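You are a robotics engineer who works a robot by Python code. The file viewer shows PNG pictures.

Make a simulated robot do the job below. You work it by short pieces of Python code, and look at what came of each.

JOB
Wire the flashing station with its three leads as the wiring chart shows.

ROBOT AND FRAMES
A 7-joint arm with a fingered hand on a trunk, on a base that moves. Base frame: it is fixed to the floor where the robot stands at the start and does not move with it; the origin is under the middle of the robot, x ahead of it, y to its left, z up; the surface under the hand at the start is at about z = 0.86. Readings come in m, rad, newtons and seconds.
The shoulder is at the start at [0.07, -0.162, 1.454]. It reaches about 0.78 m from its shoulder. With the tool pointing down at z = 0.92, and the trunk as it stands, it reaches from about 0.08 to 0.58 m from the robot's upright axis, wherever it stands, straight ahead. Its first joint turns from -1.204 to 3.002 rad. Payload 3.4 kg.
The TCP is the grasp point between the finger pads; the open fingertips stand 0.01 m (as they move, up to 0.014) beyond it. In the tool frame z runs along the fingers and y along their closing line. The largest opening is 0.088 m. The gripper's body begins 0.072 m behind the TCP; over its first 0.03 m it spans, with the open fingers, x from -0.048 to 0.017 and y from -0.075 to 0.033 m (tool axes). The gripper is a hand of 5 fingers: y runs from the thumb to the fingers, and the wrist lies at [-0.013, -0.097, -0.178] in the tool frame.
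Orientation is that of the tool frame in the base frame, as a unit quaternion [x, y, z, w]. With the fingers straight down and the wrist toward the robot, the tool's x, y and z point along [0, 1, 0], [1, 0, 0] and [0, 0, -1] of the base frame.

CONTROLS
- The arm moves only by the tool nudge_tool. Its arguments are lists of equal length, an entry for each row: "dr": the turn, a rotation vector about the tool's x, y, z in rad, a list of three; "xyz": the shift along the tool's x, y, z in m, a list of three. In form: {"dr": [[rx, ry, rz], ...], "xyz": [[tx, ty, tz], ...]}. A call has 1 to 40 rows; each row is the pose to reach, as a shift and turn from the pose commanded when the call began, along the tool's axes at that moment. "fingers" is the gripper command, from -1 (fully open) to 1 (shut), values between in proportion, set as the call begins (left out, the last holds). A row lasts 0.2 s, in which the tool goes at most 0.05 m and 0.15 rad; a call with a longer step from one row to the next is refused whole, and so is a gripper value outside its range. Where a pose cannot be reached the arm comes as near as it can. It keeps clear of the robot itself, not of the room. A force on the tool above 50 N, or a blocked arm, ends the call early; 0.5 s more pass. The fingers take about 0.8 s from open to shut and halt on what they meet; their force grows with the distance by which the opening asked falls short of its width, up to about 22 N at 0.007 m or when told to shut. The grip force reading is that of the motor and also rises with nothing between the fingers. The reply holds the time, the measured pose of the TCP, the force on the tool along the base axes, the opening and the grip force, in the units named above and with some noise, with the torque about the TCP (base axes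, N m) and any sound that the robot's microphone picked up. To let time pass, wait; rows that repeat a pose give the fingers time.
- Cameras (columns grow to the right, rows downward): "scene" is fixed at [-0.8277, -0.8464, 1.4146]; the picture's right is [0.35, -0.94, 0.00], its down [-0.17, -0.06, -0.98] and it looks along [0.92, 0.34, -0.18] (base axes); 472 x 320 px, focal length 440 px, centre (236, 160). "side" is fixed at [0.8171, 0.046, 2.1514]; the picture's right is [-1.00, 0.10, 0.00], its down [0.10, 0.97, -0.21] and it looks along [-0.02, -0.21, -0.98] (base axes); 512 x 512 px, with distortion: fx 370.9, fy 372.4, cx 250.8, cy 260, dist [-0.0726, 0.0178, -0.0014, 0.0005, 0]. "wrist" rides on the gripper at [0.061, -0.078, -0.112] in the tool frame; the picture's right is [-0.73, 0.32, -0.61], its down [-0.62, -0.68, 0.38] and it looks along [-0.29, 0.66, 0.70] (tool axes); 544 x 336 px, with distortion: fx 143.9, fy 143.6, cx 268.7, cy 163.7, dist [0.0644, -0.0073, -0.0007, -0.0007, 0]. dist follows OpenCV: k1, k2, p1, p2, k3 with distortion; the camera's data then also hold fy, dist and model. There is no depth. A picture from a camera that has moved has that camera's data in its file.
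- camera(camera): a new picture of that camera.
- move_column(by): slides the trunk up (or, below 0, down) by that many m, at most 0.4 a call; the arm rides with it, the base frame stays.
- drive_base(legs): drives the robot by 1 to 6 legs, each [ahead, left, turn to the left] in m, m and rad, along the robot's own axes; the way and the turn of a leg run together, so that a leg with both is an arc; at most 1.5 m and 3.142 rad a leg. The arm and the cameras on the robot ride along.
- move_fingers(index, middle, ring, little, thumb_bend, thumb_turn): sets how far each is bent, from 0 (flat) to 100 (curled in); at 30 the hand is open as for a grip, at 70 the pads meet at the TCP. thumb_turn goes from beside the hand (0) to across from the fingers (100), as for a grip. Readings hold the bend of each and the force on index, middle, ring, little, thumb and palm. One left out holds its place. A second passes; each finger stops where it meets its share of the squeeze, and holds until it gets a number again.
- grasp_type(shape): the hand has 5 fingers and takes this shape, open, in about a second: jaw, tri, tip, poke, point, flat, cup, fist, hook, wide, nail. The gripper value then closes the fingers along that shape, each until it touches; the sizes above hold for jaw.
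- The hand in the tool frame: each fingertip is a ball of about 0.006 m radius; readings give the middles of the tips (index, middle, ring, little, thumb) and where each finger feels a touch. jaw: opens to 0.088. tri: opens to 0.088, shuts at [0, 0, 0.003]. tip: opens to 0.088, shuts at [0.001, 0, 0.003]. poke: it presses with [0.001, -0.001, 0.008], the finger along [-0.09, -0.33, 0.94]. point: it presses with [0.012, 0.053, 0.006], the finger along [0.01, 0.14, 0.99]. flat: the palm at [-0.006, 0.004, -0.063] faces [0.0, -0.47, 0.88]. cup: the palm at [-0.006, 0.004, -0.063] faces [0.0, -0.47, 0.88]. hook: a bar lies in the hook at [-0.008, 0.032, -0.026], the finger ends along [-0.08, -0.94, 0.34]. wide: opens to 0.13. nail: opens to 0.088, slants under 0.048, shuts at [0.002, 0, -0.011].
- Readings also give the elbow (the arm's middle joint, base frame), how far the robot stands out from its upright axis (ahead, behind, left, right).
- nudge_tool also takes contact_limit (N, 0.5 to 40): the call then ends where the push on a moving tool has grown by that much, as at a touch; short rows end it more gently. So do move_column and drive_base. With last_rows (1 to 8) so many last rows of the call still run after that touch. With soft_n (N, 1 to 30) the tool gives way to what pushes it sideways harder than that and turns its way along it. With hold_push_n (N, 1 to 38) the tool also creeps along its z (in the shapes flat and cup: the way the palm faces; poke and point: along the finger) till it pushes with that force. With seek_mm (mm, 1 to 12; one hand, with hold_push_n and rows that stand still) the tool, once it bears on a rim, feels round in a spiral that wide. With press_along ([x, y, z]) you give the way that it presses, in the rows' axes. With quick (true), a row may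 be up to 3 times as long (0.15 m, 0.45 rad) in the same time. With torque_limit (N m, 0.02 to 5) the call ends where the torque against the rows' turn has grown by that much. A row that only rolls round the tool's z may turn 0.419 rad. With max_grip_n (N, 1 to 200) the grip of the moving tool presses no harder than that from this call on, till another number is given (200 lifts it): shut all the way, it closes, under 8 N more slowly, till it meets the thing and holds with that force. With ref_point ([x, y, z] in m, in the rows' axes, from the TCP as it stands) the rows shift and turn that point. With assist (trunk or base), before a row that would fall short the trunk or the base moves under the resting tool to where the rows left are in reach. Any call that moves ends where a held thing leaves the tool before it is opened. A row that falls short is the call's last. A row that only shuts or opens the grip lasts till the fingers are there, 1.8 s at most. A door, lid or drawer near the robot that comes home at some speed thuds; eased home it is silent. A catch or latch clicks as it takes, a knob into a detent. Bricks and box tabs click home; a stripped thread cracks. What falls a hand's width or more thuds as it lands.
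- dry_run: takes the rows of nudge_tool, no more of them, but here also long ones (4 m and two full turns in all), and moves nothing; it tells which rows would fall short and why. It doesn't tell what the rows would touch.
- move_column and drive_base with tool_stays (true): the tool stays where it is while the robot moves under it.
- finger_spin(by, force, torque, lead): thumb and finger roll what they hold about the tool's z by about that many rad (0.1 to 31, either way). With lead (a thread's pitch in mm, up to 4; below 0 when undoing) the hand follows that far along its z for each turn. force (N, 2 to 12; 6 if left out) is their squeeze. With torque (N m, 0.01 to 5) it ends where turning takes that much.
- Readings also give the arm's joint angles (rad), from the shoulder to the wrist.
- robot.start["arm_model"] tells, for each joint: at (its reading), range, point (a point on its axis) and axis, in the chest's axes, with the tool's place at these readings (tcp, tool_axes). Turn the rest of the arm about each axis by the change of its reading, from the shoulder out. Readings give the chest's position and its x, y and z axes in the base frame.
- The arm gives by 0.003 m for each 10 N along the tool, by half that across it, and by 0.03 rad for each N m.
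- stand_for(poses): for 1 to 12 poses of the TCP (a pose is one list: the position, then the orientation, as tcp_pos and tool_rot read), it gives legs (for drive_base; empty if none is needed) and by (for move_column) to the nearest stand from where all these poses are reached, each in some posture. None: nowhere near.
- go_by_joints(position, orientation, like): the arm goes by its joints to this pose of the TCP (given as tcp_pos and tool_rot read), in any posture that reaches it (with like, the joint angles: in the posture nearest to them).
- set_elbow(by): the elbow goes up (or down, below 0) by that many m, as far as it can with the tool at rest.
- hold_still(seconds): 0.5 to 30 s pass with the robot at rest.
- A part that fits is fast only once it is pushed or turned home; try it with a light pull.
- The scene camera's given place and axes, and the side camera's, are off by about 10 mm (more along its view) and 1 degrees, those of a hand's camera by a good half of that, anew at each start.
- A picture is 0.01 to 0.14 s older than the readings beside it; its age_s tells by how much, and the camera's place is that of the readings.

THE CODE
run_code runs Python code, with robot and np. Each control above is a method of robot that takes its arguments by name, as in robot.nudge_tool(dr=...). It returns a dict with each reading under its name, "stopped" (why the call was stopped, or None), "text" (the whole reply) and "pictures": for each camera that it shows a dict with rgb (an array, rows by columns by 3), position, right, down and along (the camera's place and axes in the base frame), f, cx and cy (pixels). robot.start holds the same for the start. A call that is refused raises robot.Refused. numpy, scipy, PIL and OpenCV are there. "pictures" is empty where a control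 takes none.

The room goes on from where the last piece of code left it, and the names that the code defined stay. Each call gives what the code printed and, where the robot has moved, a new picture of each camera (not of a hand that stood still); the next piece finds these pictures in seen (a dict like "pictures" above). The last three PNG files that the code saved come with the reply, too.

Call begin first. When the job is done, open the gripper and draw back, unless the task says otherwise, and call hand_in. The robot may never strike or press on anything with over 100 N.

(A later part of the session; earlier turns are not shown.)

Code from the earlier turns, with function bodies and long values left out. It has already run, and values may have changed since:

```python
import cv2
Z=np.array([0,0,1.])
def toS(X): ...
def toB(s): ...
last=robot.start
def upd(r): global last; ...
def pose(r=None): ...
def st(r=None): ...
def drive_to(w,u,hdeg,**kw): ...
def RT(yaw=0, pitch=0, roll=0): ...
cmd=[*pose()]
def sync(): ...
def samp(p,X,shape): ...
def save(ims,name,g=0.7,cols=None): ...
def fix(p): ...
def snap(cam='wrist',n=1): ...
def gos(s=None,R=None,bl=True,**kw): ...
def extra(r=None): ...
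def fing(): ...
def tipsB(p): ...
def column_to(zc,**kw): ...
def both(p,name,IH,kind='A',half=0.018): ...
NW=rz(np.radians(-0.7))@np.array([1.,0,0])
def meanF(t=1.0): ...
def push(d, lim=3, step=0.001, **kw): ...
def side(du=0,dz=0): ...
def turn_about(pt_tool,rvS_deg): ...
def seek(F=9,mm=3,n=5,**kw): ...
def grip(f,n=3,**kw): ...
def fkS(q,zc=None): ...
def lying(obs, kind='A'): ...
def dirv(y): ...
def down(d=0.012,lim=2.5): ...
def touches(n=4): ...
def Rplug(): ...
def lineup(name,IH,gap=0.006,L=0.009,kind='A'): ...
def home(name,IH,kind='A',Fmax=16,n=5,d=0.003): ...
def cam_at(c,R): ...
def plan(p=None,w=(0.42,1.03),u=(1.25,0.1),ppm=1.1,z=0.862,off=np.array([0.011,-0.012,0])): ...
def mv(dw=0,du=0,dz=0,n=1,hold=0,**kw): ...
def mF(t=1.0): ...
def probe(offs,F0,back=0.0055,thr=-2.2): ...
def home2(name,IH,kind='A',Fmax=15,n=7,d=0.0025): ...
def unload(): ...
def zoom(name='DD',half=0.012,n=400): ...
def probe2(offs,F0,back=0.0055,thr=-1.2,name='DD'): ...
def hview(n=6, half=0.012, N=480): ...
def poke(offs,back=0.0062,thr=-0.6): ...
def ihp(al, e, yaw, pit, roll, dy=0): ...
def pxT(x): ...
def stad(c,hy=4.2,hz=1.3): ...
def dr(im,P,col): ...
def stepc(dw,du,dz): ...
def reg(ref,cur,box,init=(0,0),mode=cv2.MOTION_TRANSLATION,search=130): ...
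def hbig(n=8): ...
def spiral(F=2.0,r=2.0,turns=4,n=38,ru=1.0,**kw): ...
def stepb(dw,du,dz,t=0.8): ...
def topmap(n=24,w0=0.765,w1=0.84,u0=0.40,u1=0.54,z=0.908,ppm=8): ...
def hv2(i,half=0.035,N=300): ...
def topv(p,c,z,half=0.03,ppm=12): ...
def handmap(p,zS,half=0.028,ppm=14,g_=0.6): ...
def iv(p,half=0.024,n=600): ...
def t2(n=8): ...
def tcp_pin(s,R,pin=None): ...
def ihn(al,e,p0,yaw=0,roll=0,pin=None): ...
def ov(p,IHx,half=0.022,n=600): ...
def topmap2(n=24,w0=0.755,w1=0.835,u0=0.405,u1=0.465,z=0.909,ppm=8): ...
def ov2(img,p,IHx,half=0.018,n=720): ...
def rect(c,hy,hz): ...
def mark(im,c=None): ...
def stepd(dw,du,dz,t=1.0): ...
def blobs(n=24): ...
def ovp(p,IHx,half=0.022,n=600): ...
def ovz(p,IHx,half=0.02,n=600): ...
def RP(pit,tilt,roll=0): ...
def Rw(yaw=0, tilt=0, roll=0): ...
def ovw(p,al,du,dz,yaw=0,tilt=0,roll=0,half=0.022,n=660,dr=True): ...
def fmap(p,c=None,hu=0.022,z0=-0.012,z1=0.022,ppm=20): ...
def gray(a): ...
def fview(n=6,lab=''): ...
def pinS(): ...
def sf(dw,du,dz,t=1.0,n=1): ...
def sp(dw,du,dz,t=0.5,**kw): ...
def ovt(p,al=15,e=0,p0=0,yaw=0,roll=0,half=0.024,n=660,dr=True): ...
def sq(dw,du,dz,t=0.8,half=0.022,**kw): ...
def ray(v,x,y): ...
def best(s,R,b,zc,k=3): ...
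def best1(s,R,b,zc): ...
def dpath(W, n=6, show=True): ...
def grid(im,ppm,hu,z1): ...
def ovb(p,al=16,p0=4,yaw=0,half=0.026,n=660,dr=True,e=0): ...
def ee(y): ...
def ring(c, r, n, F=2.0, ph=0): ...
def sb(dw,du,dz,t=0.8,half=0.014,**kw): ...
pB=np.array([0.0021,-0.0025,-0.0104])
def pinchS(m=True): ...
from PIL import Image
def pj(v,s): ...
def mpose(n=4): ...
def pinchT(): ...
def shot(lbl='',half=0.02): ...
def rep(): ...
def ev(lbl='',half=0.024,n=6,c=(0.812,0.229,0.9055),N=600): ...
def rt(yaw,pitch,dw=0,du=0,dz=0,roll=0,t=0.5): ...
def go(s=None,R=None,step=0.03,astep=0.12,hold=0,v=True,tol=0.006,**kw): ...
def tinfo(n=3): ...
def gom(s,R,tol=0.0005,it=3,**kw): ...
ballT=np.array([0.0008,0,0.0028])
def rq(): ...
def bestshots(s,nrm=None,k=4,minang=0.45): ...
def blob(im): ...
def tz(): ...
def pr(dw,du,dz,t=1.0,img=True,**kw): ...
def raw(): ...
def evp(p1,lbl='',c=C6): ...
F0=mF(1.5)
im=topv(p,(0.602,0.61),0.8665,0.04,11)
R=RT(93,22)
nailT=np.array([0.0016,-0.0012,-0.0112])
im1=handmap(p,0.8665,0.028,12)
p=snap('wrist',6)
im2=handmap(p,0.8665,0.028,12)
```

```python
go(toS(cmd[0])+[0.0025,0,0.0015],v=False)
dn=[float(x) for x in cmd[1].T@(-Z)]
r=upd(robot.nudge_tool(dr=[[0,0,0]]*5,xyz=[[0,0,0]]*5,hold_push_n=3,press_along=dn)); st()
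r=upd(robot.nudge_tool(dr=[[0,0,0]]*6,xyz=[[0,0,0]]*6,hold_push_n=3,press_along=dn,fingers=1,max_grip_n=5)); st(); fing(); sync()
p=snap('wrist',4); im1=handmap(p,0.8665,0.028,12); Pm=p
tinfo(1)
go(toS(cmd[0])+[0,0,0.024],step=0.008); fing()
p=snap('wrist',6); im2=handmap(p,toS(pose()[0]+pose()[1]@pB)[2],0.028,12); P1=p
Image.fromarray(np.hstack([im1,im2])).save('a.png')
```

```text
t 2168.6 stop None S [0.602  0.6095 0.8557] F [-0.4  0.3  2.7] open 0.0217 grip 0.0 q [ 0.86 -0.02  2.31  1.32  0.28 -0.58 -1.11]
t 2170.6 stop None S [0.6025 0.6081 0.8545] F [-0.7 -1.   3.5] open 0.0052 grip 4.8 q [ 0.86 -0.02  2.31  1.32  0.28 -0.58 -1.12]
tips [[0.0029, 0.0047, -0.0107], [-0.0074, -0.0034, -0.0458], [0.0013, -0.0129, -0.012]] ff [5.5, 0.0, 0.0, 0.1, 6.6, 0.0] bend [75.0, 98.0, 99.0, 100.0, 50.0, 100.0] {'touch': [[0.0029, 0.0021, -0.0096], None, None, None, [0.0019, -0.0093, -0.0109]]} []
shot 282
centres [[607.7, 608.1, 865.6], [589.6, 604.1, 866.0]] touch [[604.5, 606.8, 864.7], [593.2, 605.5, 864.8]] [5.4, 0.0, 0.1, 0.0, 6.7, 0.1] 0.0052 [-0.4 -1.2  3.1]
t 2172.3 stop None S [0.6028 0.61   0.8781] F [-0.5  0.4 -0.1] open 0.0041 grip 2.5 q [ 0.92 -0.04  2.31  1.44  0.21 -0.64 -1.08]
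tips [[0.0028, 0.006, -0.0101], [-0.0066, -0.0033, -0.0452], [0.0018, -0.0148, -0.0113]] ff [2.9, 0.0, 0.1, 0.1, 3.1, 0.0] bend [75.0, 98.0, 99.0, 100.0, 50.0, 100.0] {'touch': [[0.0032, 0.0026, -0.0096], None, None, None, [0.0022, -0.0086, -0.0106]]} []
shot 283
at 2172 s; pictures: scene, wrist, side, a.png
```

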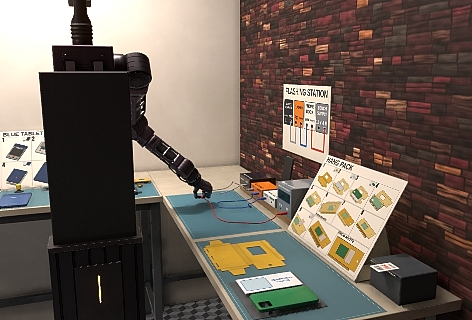

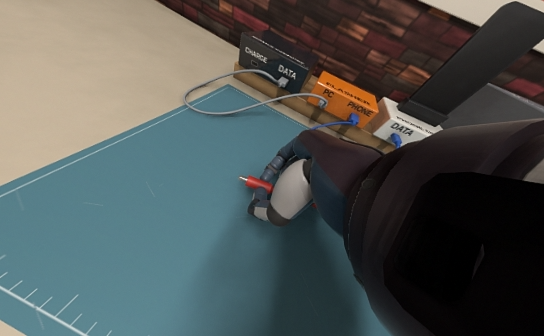

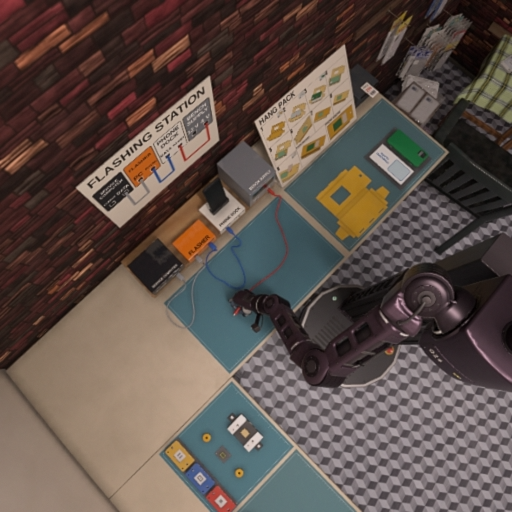

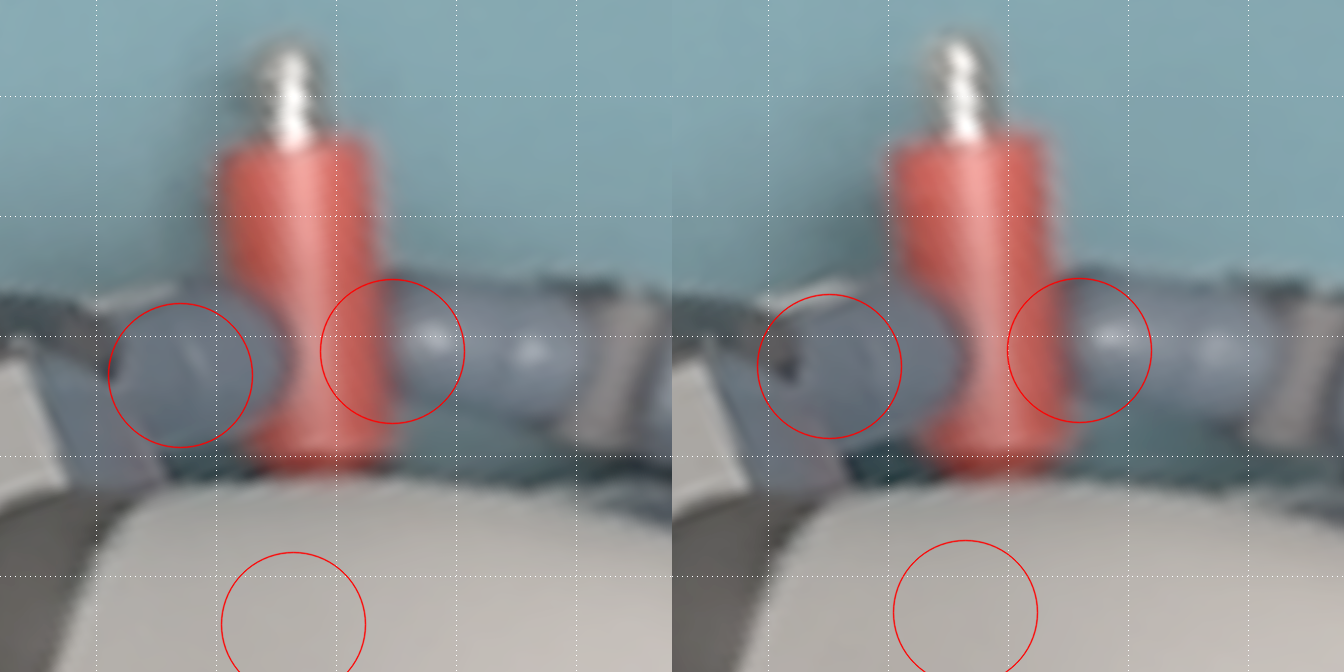

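```python
pin2=np.array([0.0273,-0.0051,-0.0002])
r=upd(robot.nudge_tool(dr=[[0,0,0]],xyz=[[0,0,0]],max_grip_n=6))
for s,y in [([0.605,0.59,0.915],88),([0.62,0.52,0.935],60),([0.65,0.44,0.935],28)]:
    gos(s,RT(y,22),step=0.02,astep=0.1); fing()
drive_to(0.20,0.29,90,tool_stays=True); sync()
gos([0.70,0.39,0.93],RT(0,22),step=0.02,astep=0.1); fing()
p=snap('wrist',4); im2=handmap(p,toS(pose()[0]+pose()[1]@pB)[2],0.028,12); Image.fromarray(im2).save('a.png')
```

```text
t 2173.7 stop None S [0.6043 0.5933 0.9156] F [-1.5 -0.3 -0.4] open 0.0041 grip 3.4 q [ 1.06 -0.02  2.39  1.64  0.18 -0.71 -1.1 ]
tips [[0.0028, 0.006, -0.0101], [-0.0066, -0.0033, -0.0452], [0.0018, -0.0148, -0.0113]] ff [2.9, 0.0, 0.1, 0.0, 3.0, 0.1] bend [75.0, 98.0, 99.0, 100.0, 50.0, 100.0] {'touch': [[0.0029, 0.0025, -0.0093], None, None, None, [0.0017, -0.0089, -0.0116]]} []
t 2175.2 stop None S [0.6203 0.5206 0.9343] F [-0.2 -0.1  0. ] open 0.0041 grip 3.2 q [ 1.17  0.05  2.52  1.77  0.28 -0.51 -0.98]
tips [[0.0028, 0.006, -0.0101], [-0.0066, -0.0033, -0.0452], [0.0018, -0.0148, -0.0113]] ff [3.0, 0.1, 0.0, 0.0, 2.9, 0.0] bend [75.0, 98.0, 99.0, 100.0, 50.0, 100.0] {'touch': [[0.0024, 0.0021, -0.009], None, None, None, [0.0026, -0.0096, -0.011]]} []
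t 2176.8 stop None S [0.6495 0.4407 0.9372] F [-0.4  0.1  0.2] open 0.0039 grip 3.0 q [ 1.2   0.22  2.57  1.72  0.1  -0.18 -0.56]
tips [[0.003, 0.0054, -0.0103], [-0.0066, -0.0033, -0.0452], [0.0018, -0.0148, -0.0113]] ff [3.2, 0.0, 0.1, 0.0, 3.4, 0.0] bend [75.0, 98.0, 99.0, 100.0, 50.0, 100.0] {'touch': [[0.003, 0.0026, -0.0089], None, None, None, [0.0013, -0.0092, -0.0102]]} []
base [ 0.204  0.287 90.121] None
t 2180.2 stop None S [0.7011 0.3904 0.9278] F [-0.2  0.3 -0.3] open 0.0038 grip 2.5 q [ 1.06  0.26  2.48  1.6  -1.74 -0.33  1.66]
tips [[0.003, 0.0054, -0.0103], [-0.0066, -0.0033, -0.0452], [0.0018, -0.0148, -0.0113]] ff [3.2, 0.0, 0.1, 0.1, 3.3, 0.0] bend [75.0, 98.0, 99.0, 100.0, 50.0, 100.0] {'touch': [[0.0017, 0.0009, -0.0085], None, None, None, [0.002, -0.0092, -0.0098]]} []
shot 284
at 2180 s; pictures: scene, wrist, side, a.png
```

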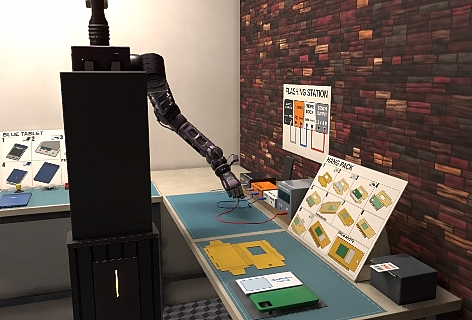

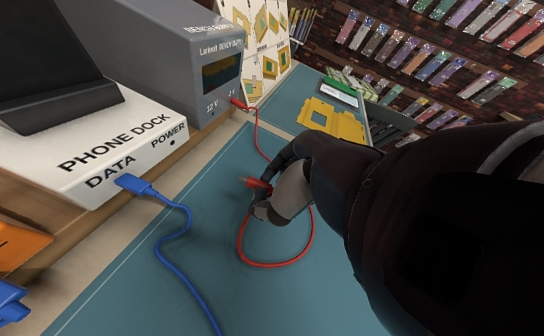

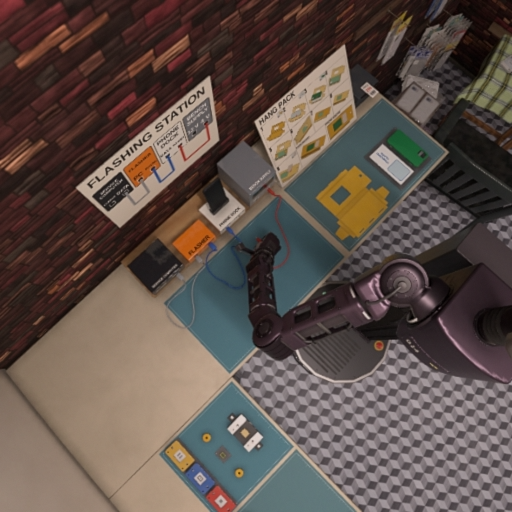

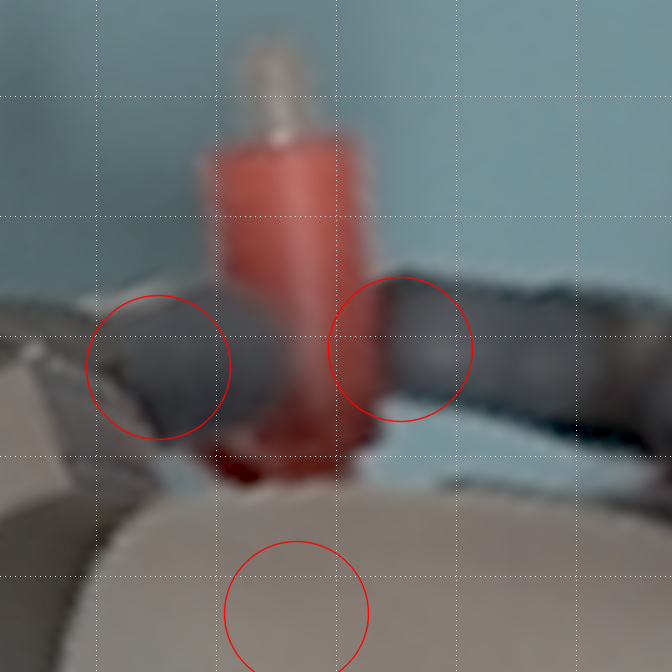

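```python
drive_to(0.25,0.30,90,tool_stays=True); sync()
column_to(1.385,tool_stays=True); fing()
R=RT(-4.5,24)
gos(tcp_pin([0.795,0.3745,0.9058],R,pin2),R,step=0.015); fing()
p=snap('wrist',8); Pa=p
im1=handmap(p,toS(pose()[0]+pose()[1]@pB)[2],0.028,12)
im2=topv(p,(0.81,0.373),0.9058,0.028,12)
Image.fromarray(np.hstack([im1,im2[:672,:672]])).save('a.png'); print(pinS())
```

```text
base [ 0.247  0.301 89.949] None
t 2183.1 stop None S [0.7017 0.3882 0.9283] F [-0.4 -0.  -0.9] open 0.0038 grip 3.3 q [ 1.14  0.14  2.47  1.88 -1.25 -0.34  1.19]
chest z 1.3866
tips [[0.003, 0.0054, -0.0103], [-0.0066, -0.0033, -0.0452], [0.0018, -0.0148, -0.0113]] ff [3.2, 0.0, 0.0, 0.1, 3.1, 0.0] bend [75.0, 98.0, 99.0, 100.0, 50.0, 100.0] {'touch': [[0.0018, 0.0007, -0.009], None, None, None, [0.0019, -0.0092, -0.0097]]} []
t 2184.6 stop None S [0.767  0.3719 0.8943] F [ 0.5 -0.3 -0.4] open 0.0038 grip 3.7 q [ 0.9   0.22  2.32  1.54 -1.56 -0.53  1.68]
tips [[0.003, 0.0054, -0.0103], [-0.0066, -0.0033, -0.0452], [0.0018, -0.0148, -0.0113]] ff [3.2, 0.0, 0.1, 0.0, 3.2, 0.0] bend [75.0, 98.0, 99.0, 100.0, 50.0, 100.0] {'touch': [[0.0021, 0.0012, -0.0089], None, None, None, [0.0017, -0.0087, -0.01]]} []
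shot 285
[792.2087 375.231  905.5556]
at 2185 s; pictures: scene, wrist, side, a.png
```

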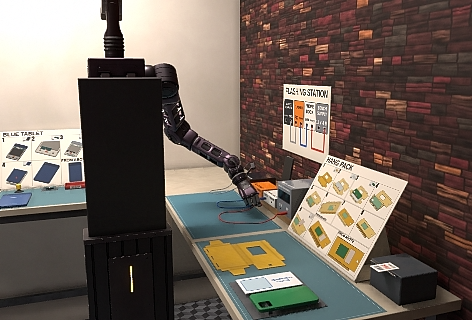

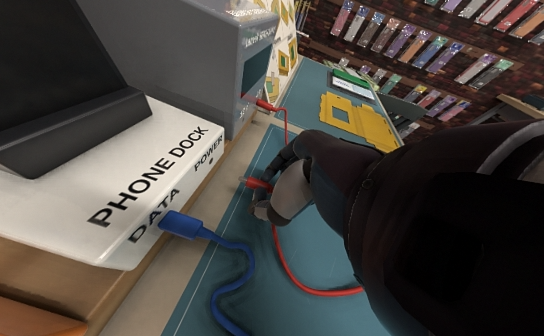

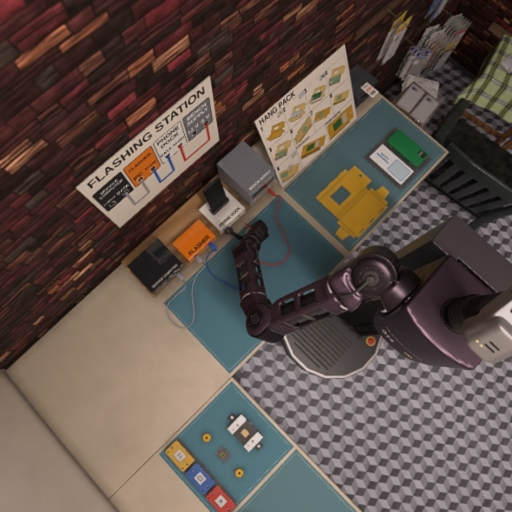

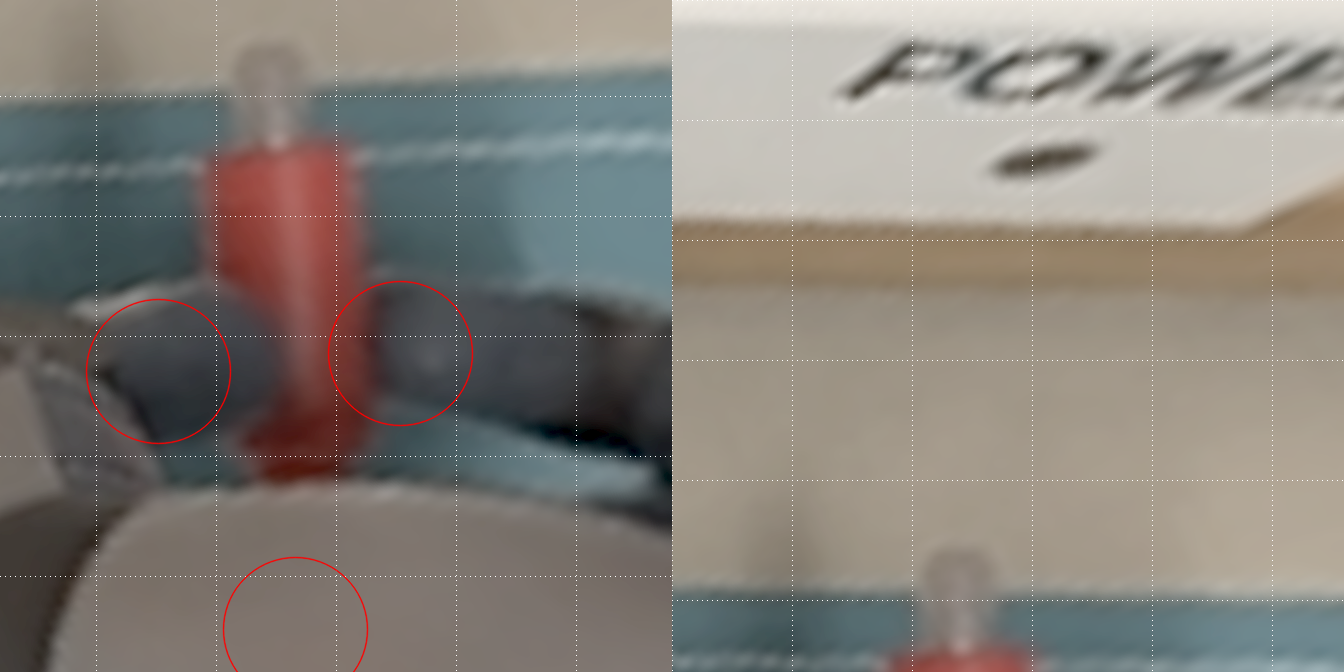

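```python
ims=[]; CD_=(0.812,0.372,0.9055)
R=RT(-5,25); tip=toS(cmd[0]+cmd[1]@pin2)+NW*0.020+[0,-0.0068,0]
go(tcp_pin(tip,R,pin2),R,step=0.008,max_grip_n=7); print(pinS()); fing()
p=snap('wrist',8)
im2=topv(p,(0.812,0.372),0.9058,0.024,15); Image.fromarray(im2).save('a.png')
```

```text
t 2185.6 stop None S [0.7855 0.3659 0.8929] F [0.6 0.6 0.8] open 0.0038 grip 3.3 q [ 0.84  0.24  2.27  1.48 -1.54 -0.59  1.71]
[810.5099 368.915  904.5761]
tips [[0.003, 0.0054, -0.0103], [-0.0066, -0.0033, -0.0452], [0.0018, -0.0148, -0.0113]] ff [3.3, 0.0, 0.0, 0.0, 3.3, 0.0] bend [75.0, 98.0, 99.0, 100.0, 50.0, 100.0] {'touch': [[0.002, 0.0016, -0.0089], None, None, None, [0.0017, -0.0089, -0.0095]]} []
shot 286
at 2186 s; pictures: scene, wrist, side, a.png
```

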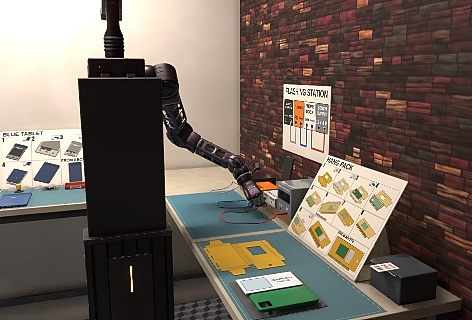

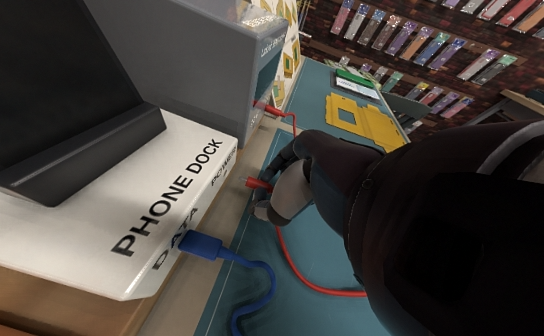

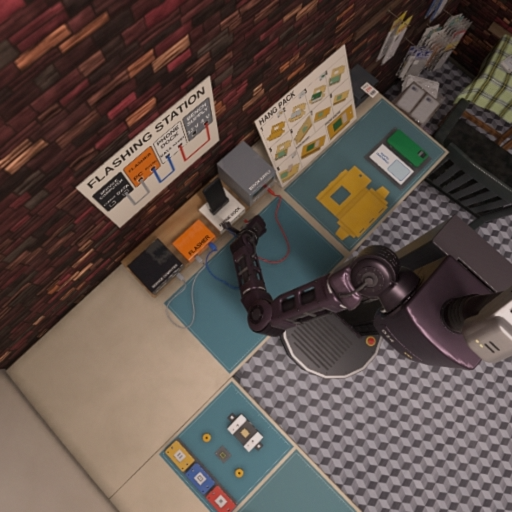

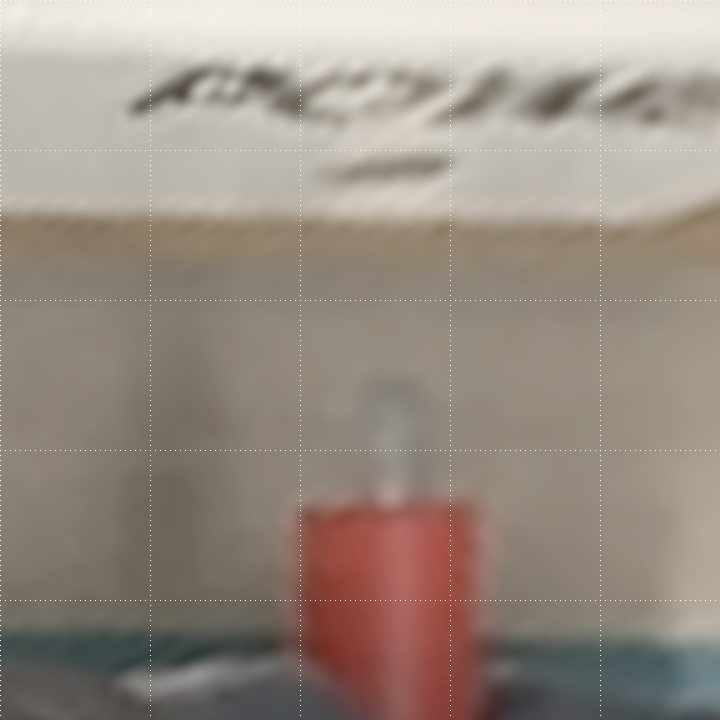

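```python
ims=[]; ballN=np.array([0.0022,-0.004,-0.0098])
def tv(lbl='',n=4,half=0.02,ppm=12,c=(0.813,0.372)):
    ps=[robot.camera(camera='wrist')['pictures']['wrist'] for i in range(n)]
    p=dict(ps[-1]); p['rgb']=np.mean([a['rgb'] for a in ps],0).round().astype(np.uint8); p['tp'],p['tR']=pose(); p=fix(p)
    g=np.arange(-half,half,0.001/ppm)[:int(2*half*1000*ppm)]
    X=toB([c[0],c[1],0.9058])-g[:,None,None]*toB([1,0,0])-g[None,:,None]*toB([0,1,0])
    im=samp(p,X.reshape(-1,3),(len(g),len(g))).copy(); cv2.putText(im,'%d %s'%(len(ims),lbl),(5,im.shape[0]-8),0,0.7,(255,255,0),2); ims.append(im); return im
def p2(dw,du,dz,t=0.6,**kw):
    mv(dw/1000,du/1000,dz/1000,n=max(1,int(abs(dw)/3)),**kw); F=mF(t)-F0; T=tz()
    print(len(ims),'tipcmd',(toS(cmd[0]+cmd[1]@pin2)*1000).round(1),'tip',pinS().round(1),'pinch',None if T is None else (T*1000).round(1),(pinchT()*1000).round(1),'F',F.round(1),last['finger forces'][0],last['finger forces'][4],extra())
    tv('F %.1f %.1f %.1f'%tuple(F)); return F
F0=mF(1.5); print(F0)
p2(8,1.2,2)
p2(3,0,0)
save(ims,'a.png',0.8)
```

```text
[-0.0909 -0.0155 -0.09  ]
0 tipcmd [821.6 368.9 907.7] tip [820.3 369.9 906.4] pinch [793.1 371.  903.9] [ 1.6 -3.8 -9.4] F [-0.  -0.3 -0.1] 3.3 3.2 []
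1 tipcmd [824.6 368.9 907.7] tip [824.1 369.7 906.7] pinch [797.1 371.2 905. ] [  2.1  -4.2 -10. ] F [-0.4  0.3 -0.1] 3.2 3.2 []
at 2189 s; pictures: scene, wrist, side, a.png
```

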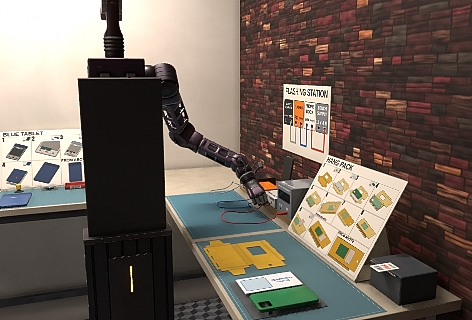

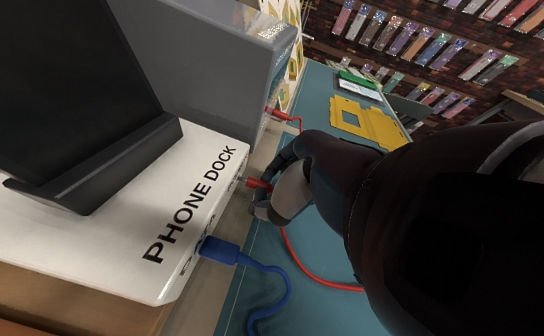

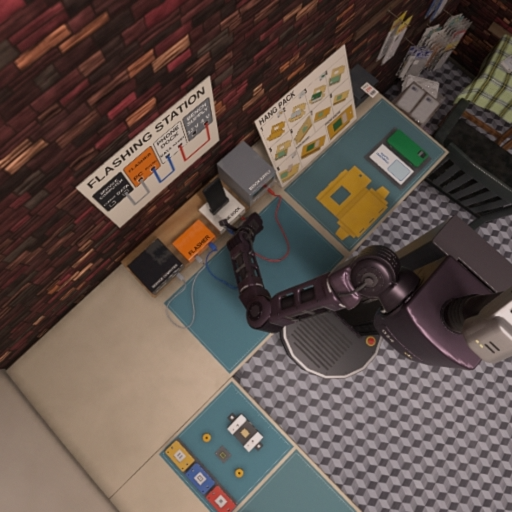

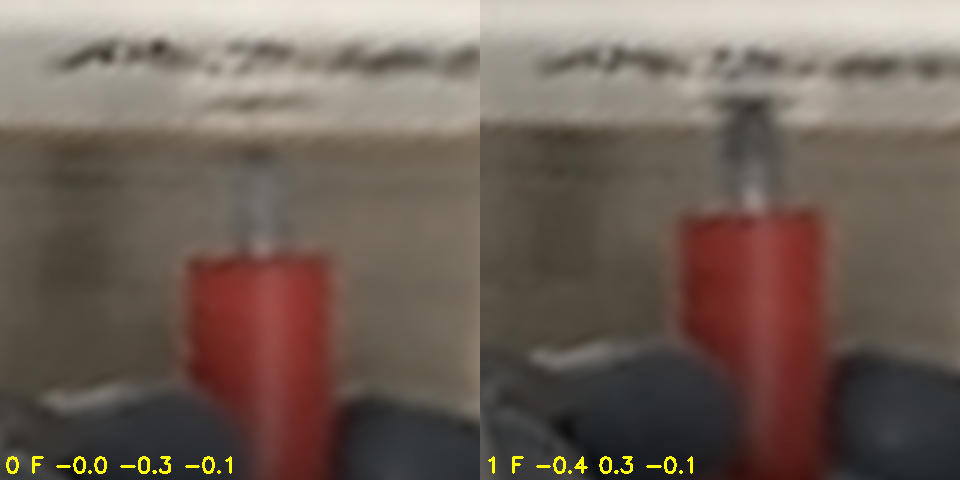

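```python
ims=[]
for k in range(4):
    F=p2(1.1,0,0,max_grip_n=9)
    if F[0]<-3.8: break
save(ims,'a.png',0.8)
```

```text
0 tipcmd [825.7 368.9 907.7] tip [825.2 369.9 906.8] pinch [799.2 371.4 903.9] [ 2.5 -4.3 -8.6] F [-2.  -0.   0.2] 6.4 6.5 []
1 tipcmd [826.8 368.8 907.7] tip [826.6 368.6 907. ] pinch [805.5 370.5 903.5] [ 6.6 -5.2 -6. ] F [-2.6 -0.9 -0.2] 8.0 7.6 []
2 tipcmd [827.9 368.8 907.7] tip [827.2 371.5 905.7] pinch [802.2 372.9 902.6] [ 3.3 -4.3 -7.9] F [-2.1  1.3 -0.1] 7.9 9.3 []
3 tipcmd [829.  368.8 907.7] tip [827.8 371.5 907.4] pinch [802.5 372.5 903.5] [ 2.8 -4.  -7.4] F [-2.3  1.4 -0.1] 8.0 9.4 []
at 2195 s; pictures: scene, wrist, side, a.png
```

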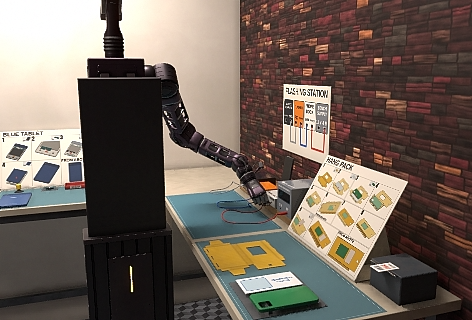

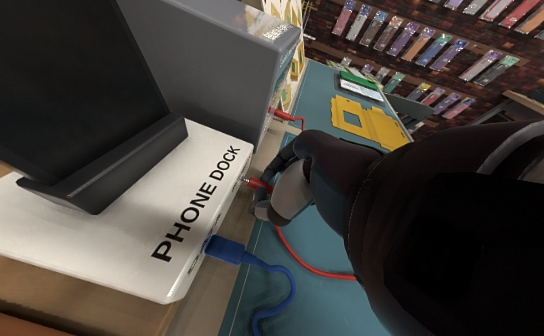

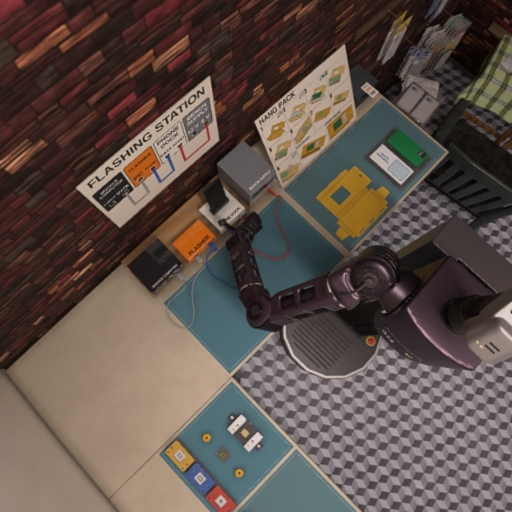

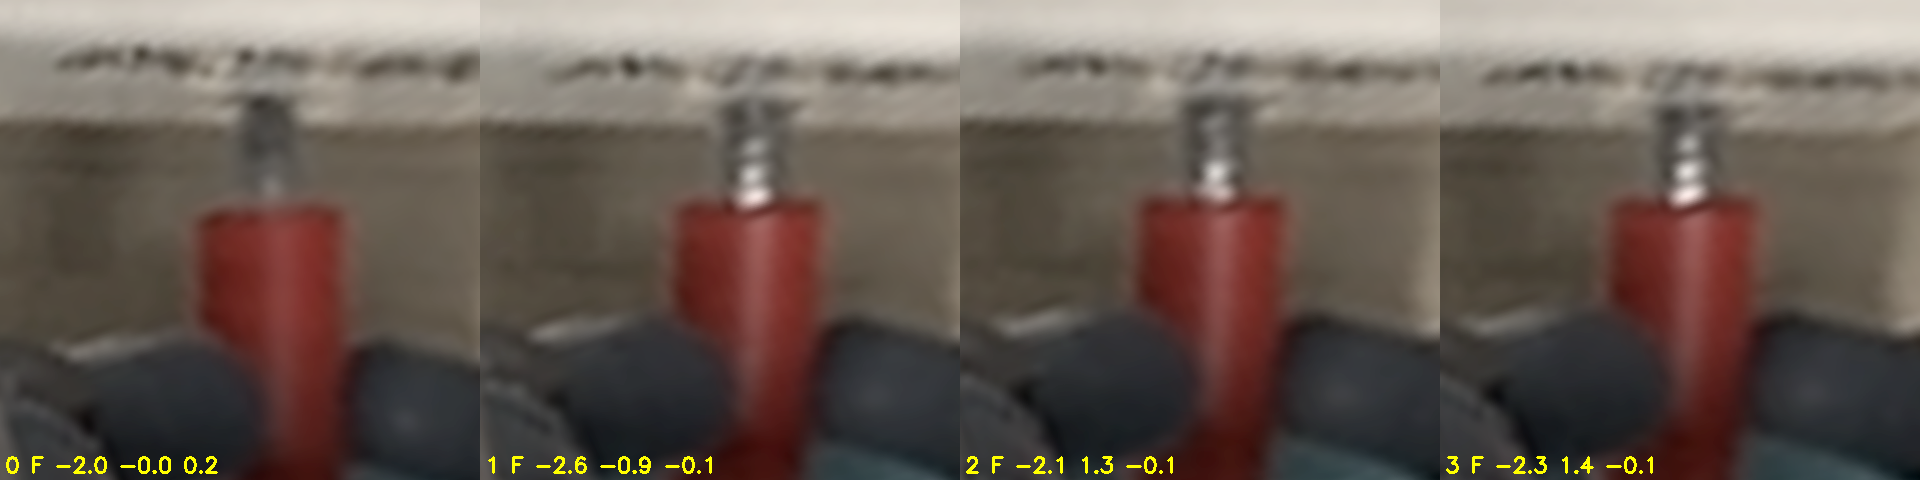

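```python
ims=[]
F=p2(0.5,0.8,1.7)
for k in range(4):
    F=p2(1.1,0,0,max_grip_n=12)
    if F[0]<-5.5: break
save(ims,'a.png',0.8,3)
```

```text
0 tipcmd [829.5 369.6 909.4] tip [828.5 370.8 908.6] pinch [803.4 372.3 904.9] [ 2.9 -4.4 -7.3] F [-3.6  1.6 -1. ] 7.7 9.7 []
1 tipcmd [830.6 369.6 909.4] tip [829.  370.9 907.7] pinch [803.9 372.6 904.4] [ 3.1 -4.6 -7.7] F [-4.4  1.7 -1.2] 10.2 12.3 []
2 tipcmd [831.7 369.6 909.4] tip [830.2 370.6 909. ] pinch [805.  371.8 905.4] [ 2.9 -4.2 -7.4] F [-5.7  1.8 -0.6] 10.7 12.3 []
at 2198 s; pictures: scene, wrist, side, a.png
```

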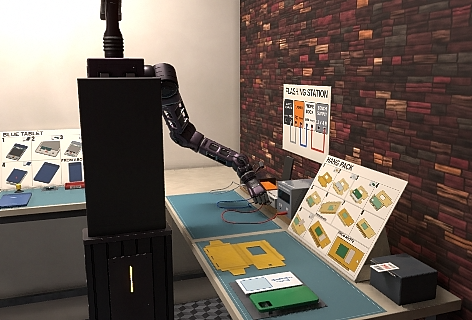

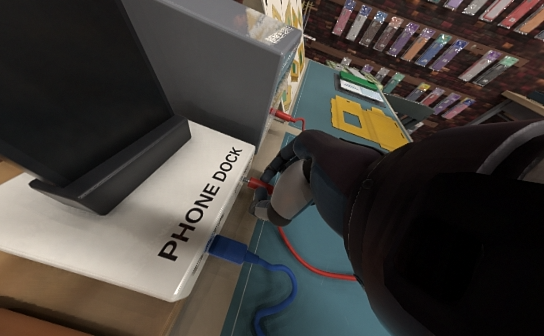

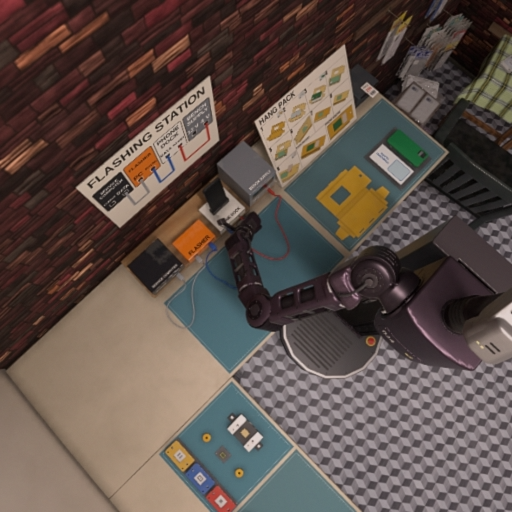

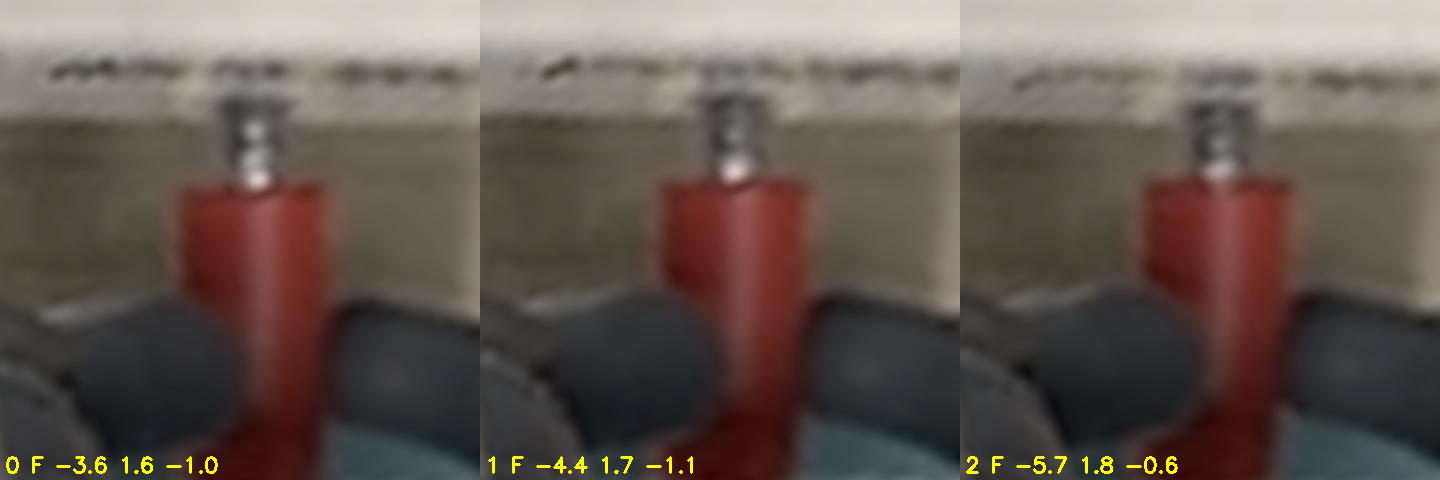

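```python
ims=[]
F=p2(1.0,1.0,-0.4,max_grip_n=15)
for k in range(4):
    F=p2(1.2,0.2,0,max_grip_n=17)
    if F[0]<-9.5 or tz() is None: break
save(ims,'a.png',0.8,3)
```

```text
0 tipcmd [832.7 370.6 909. ] tip [831.1 372.4 907.9] pinch [806.1 374.1 904.1] [ 2.8 -4.6 -7.2] F [-8.2  2.4 -0.1] 13.9 15.8 []
1 tipcmd [833.9 370.8 909. ] tip [831.5 372.4 907.5] pinch [806.4 373.4 903.9] [ 3.  -4.  -7.4] F [-9.2  2.1 -0.3] 15.6 17.6 []
2 tipcmd [835.1 370.9 909. ] tip [831.7 372.5 907.5] pinch [806.  373.  903.6] [ 2.4 -3.4 -7.4] F [-10.3   2.3  -0.9] 16.1 17.9 []
at 2201 s; pictures: scene, wrist, side, a.png
```

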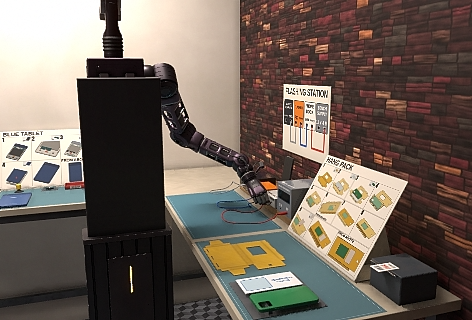

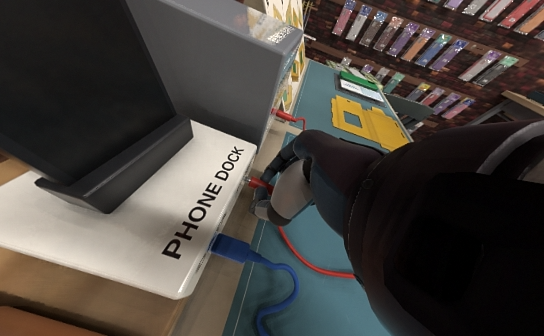

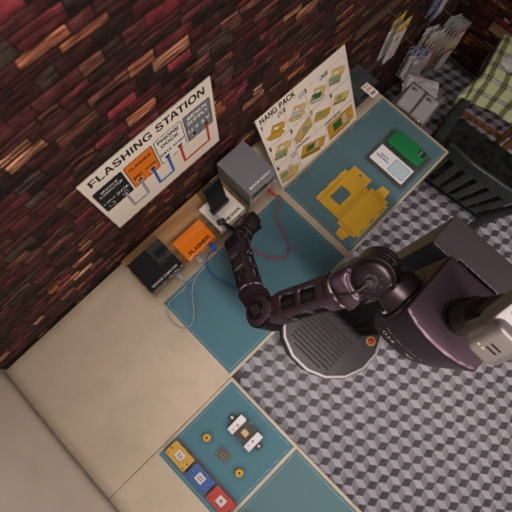

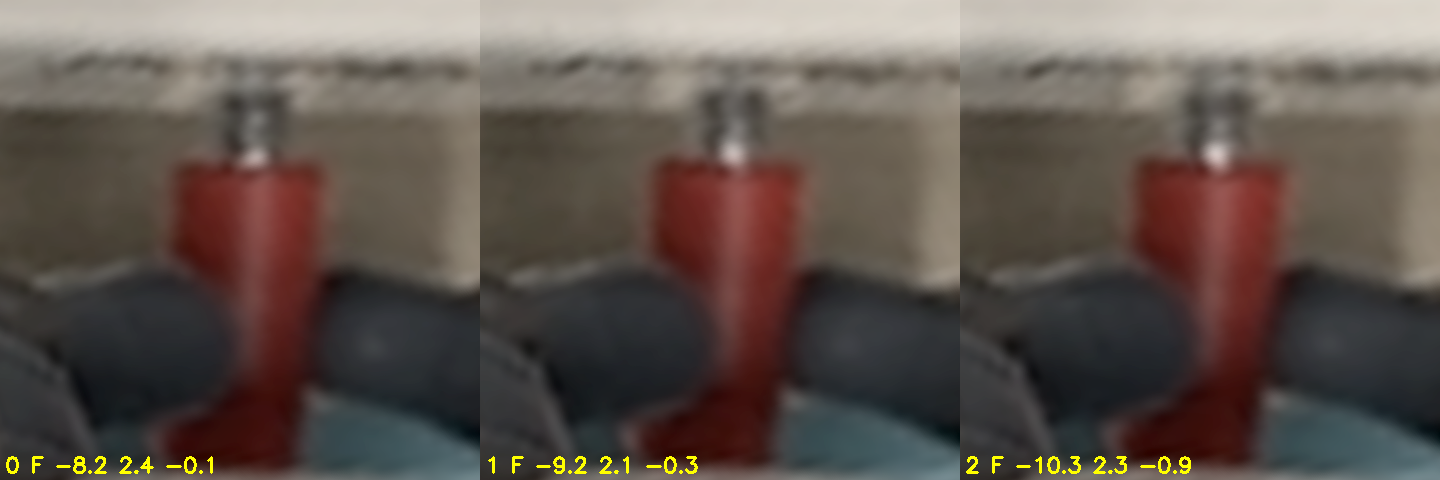

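```python
ims=[]
F=p2(0,-1.0,1.3)
F=p2(0,-0.8,0.7)
save(ims,'a.png',0.8,2)
```

```text
0 tipcmd [835.1 369.9 910.3] tip [831.6 372.  909.8] pinch [806.4 373.  906.5] [ 3.  -4.  -7.8] F [-9.1  2.4 -0.9] 15.4 17.5 []
1 tipcmd [835.1 369.1 911. ] tip [831.6 374.3 910. ] pinch [806.8 375.  906.8] [ 3.4 -3.7 -7.6] F [-8.6  2.7 -1.6] 15.3 17.9 []
at 2204 s; pictures: scene, wrist, side, a.png
```

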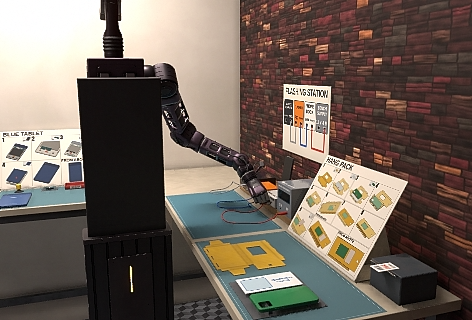

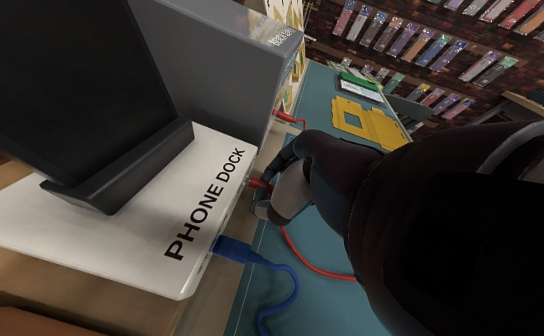

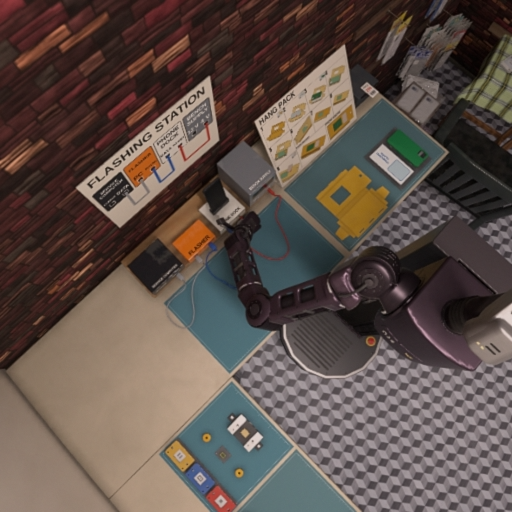

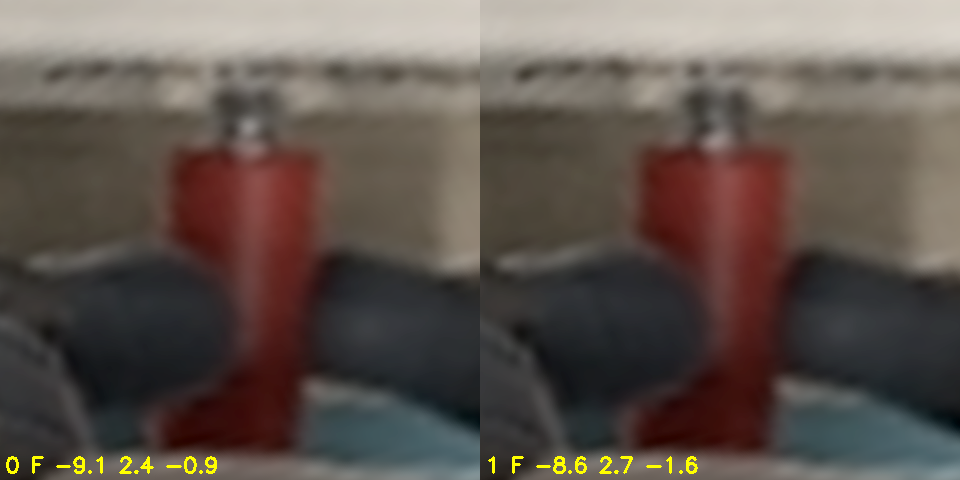

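```python
ims=[]
F=p2(-3.5,1.5,-1.2,max_grip_n=7)
grip(0.55,n=3,max_grip_n=4); sync(); tv('open')
go(toS(cmd[0])+[-0.006,0,0.02],step=0.007,v=False)
go([0.775,0.372,0.965],RT(-7,26),step=0.015)
r=upd(robot.grasp_type(shape='tip')); sync(); grip(0.55,n=4,max_grip_n=4)
go([0.778,0.372,0.93],RT(-7,26),step=0.015)
p=snap('wrist',8); ims.append(cv2.resize(topv(p,(0.80,0.372),0.9058,0.03,8),(480,480)))
save(ims,'a.png',0.8,3)
```

```text
0 tipcmd [831.6 370.7 909.8] tip [831.  373.6 909.2] pinch [806.6 374.5 906.1] [ 3.9 -3.9 -7.8] F [-1.8  1.1 -0.1] 6.0 7.7 []
t 2206.6 stop None S [0.807  0.3687 0.898 ] F [ 1.  -0.5 -0.5] open 0.0197 grip 0.1 q [ 0.82  0.28  2.23  1.42 -1.58 -0.63  1.76]
tips [[0.0018, 0.0161, -0.0099], [-0.0069, -0.0029, -0.0389], [0.0016, -0.018, -0.0108]] ff [0.0, 0.0, 0.0, 0.0, 0.1, 0.0] bend [71.0, 94.0, 95.0, 97.0, 50.0, 100.0] {} []
t 2208.9 stop None S [0.7751 0.3748 0.9637] F [-0.5  0.4  0.3] open 0.0197 grip 0.0 q [ 1.01  0.2   2.18  1.76 -1.49 -0.65  1.54]
t 2212.3 stop None S [0.7748 0.3745 0.9636] F [-0.1  0.1 -0.1] open 0.0196 grip 0.1 q [ 1.01  0.2   2.18  1.76 -1.49 -0.65  1.54]
tips [[0.0, 0.015, 0.0029], [-0.008, -0.003, -0.0391], [0.0002, -0.017, 0.0021]] ff [0.0, 0.1, 0.1, 0.0, 0.0, 0.0] bend [61.0, 93.0, 95.0, 96.0, 61.0, 100.0] {} []
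t 2213.3 stop None S [0.7778 0.3694 0.9306] F [-0.3  0.1  0.6] open 0.0196 grip 0.1 q [ 0.92  0.2   2.22  1.64 -1.51 -0.63  1.64]
shot 287
at 2213 s; pictures: scene, wrist, side, a.png
```

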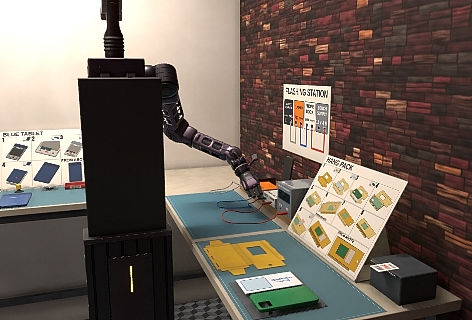

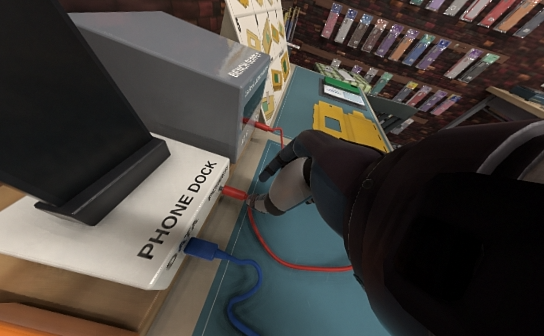

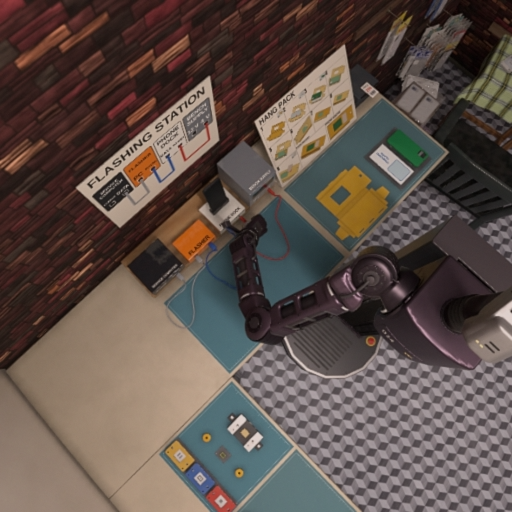

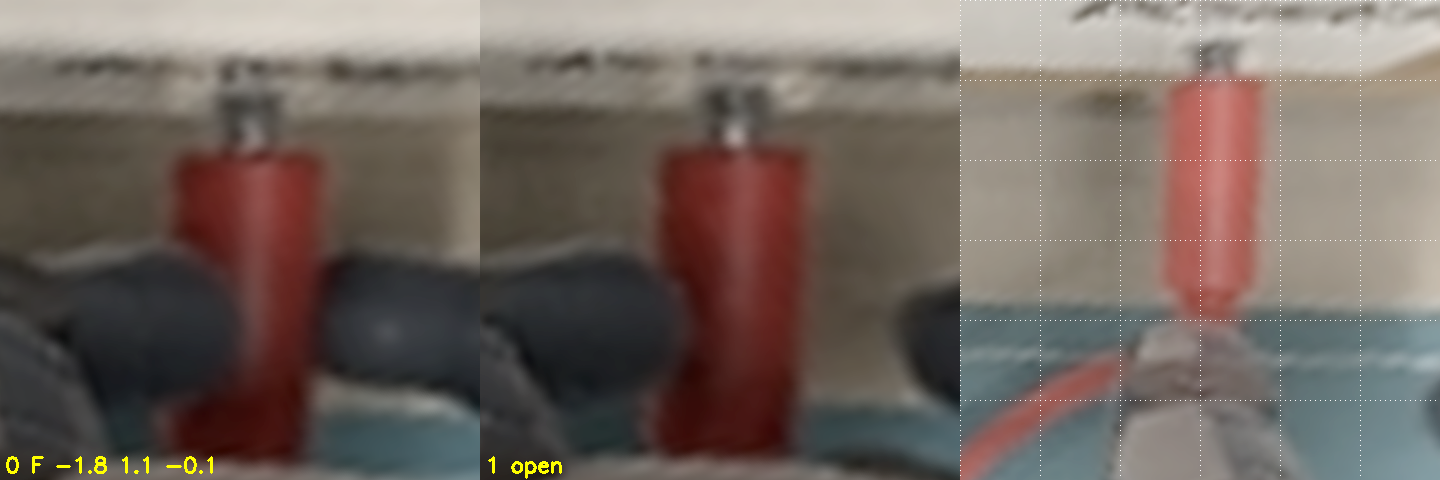

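```python
ims=[]; C6=(0.806,0.3725,0.9055); R=RT(-7,26)
go(tcp_pin([0.7874,0.3732,0.920],R,ballT),R,step=0.01,v=False)
gom(tcp_pin([0.7874,0.3732,0.9055],R,ballT),R,step=0.005)
print(blob(ev(n=3,c=C6)))
grip(1,n=3,max_grip_n=4); tinfo(3); print(blob(ev(n=3,c=C6)))
save(ims,'a.png',0.7)
```

```text
at [785.  373.1 907.2] err [ 2.1  0.6 -0.5]
(np.int64(115), np.float64(1.859991906286534))
t 2221.7 stop None S [0.7848 0.373  0.9077] F [-0.5 -1.   0.7] open 0.0 grip 4.0 q [ 0.86  0.21  2.22  1.52 -1.56 -0.64  1.76]
tips [[0.001, 0.0051, 0.0037], [-0.0079, -0.0027, -0.044], [0.0, -0.009, 0.0025]] ff [5.8, 0.0, 0.0, 0.0, 5.4, 0.0] bend [66.0, 97.0, 98.0, 99.0, 70.0, 100.0] {'touch': [[0.0007, 0.001, 0.0055], None, None, None, [-0.0001, -0.0057, 0.0034]]} []
centres [[786.7, 367.6, 904.8], [787.0, 381.8, 905.4]] touch [[787.8, 371.3, 903.4], [787.0, 377.5, 903.8]] [5.8, 0.0, 0.0, 0.1, 5.4, 0.1] 0.0 [-0.4 -0.1  0.5]
(np.int64(118), np.float64(4.143730440039815))
at 2223 s; pictures: scene, wrist, side, a.png
```

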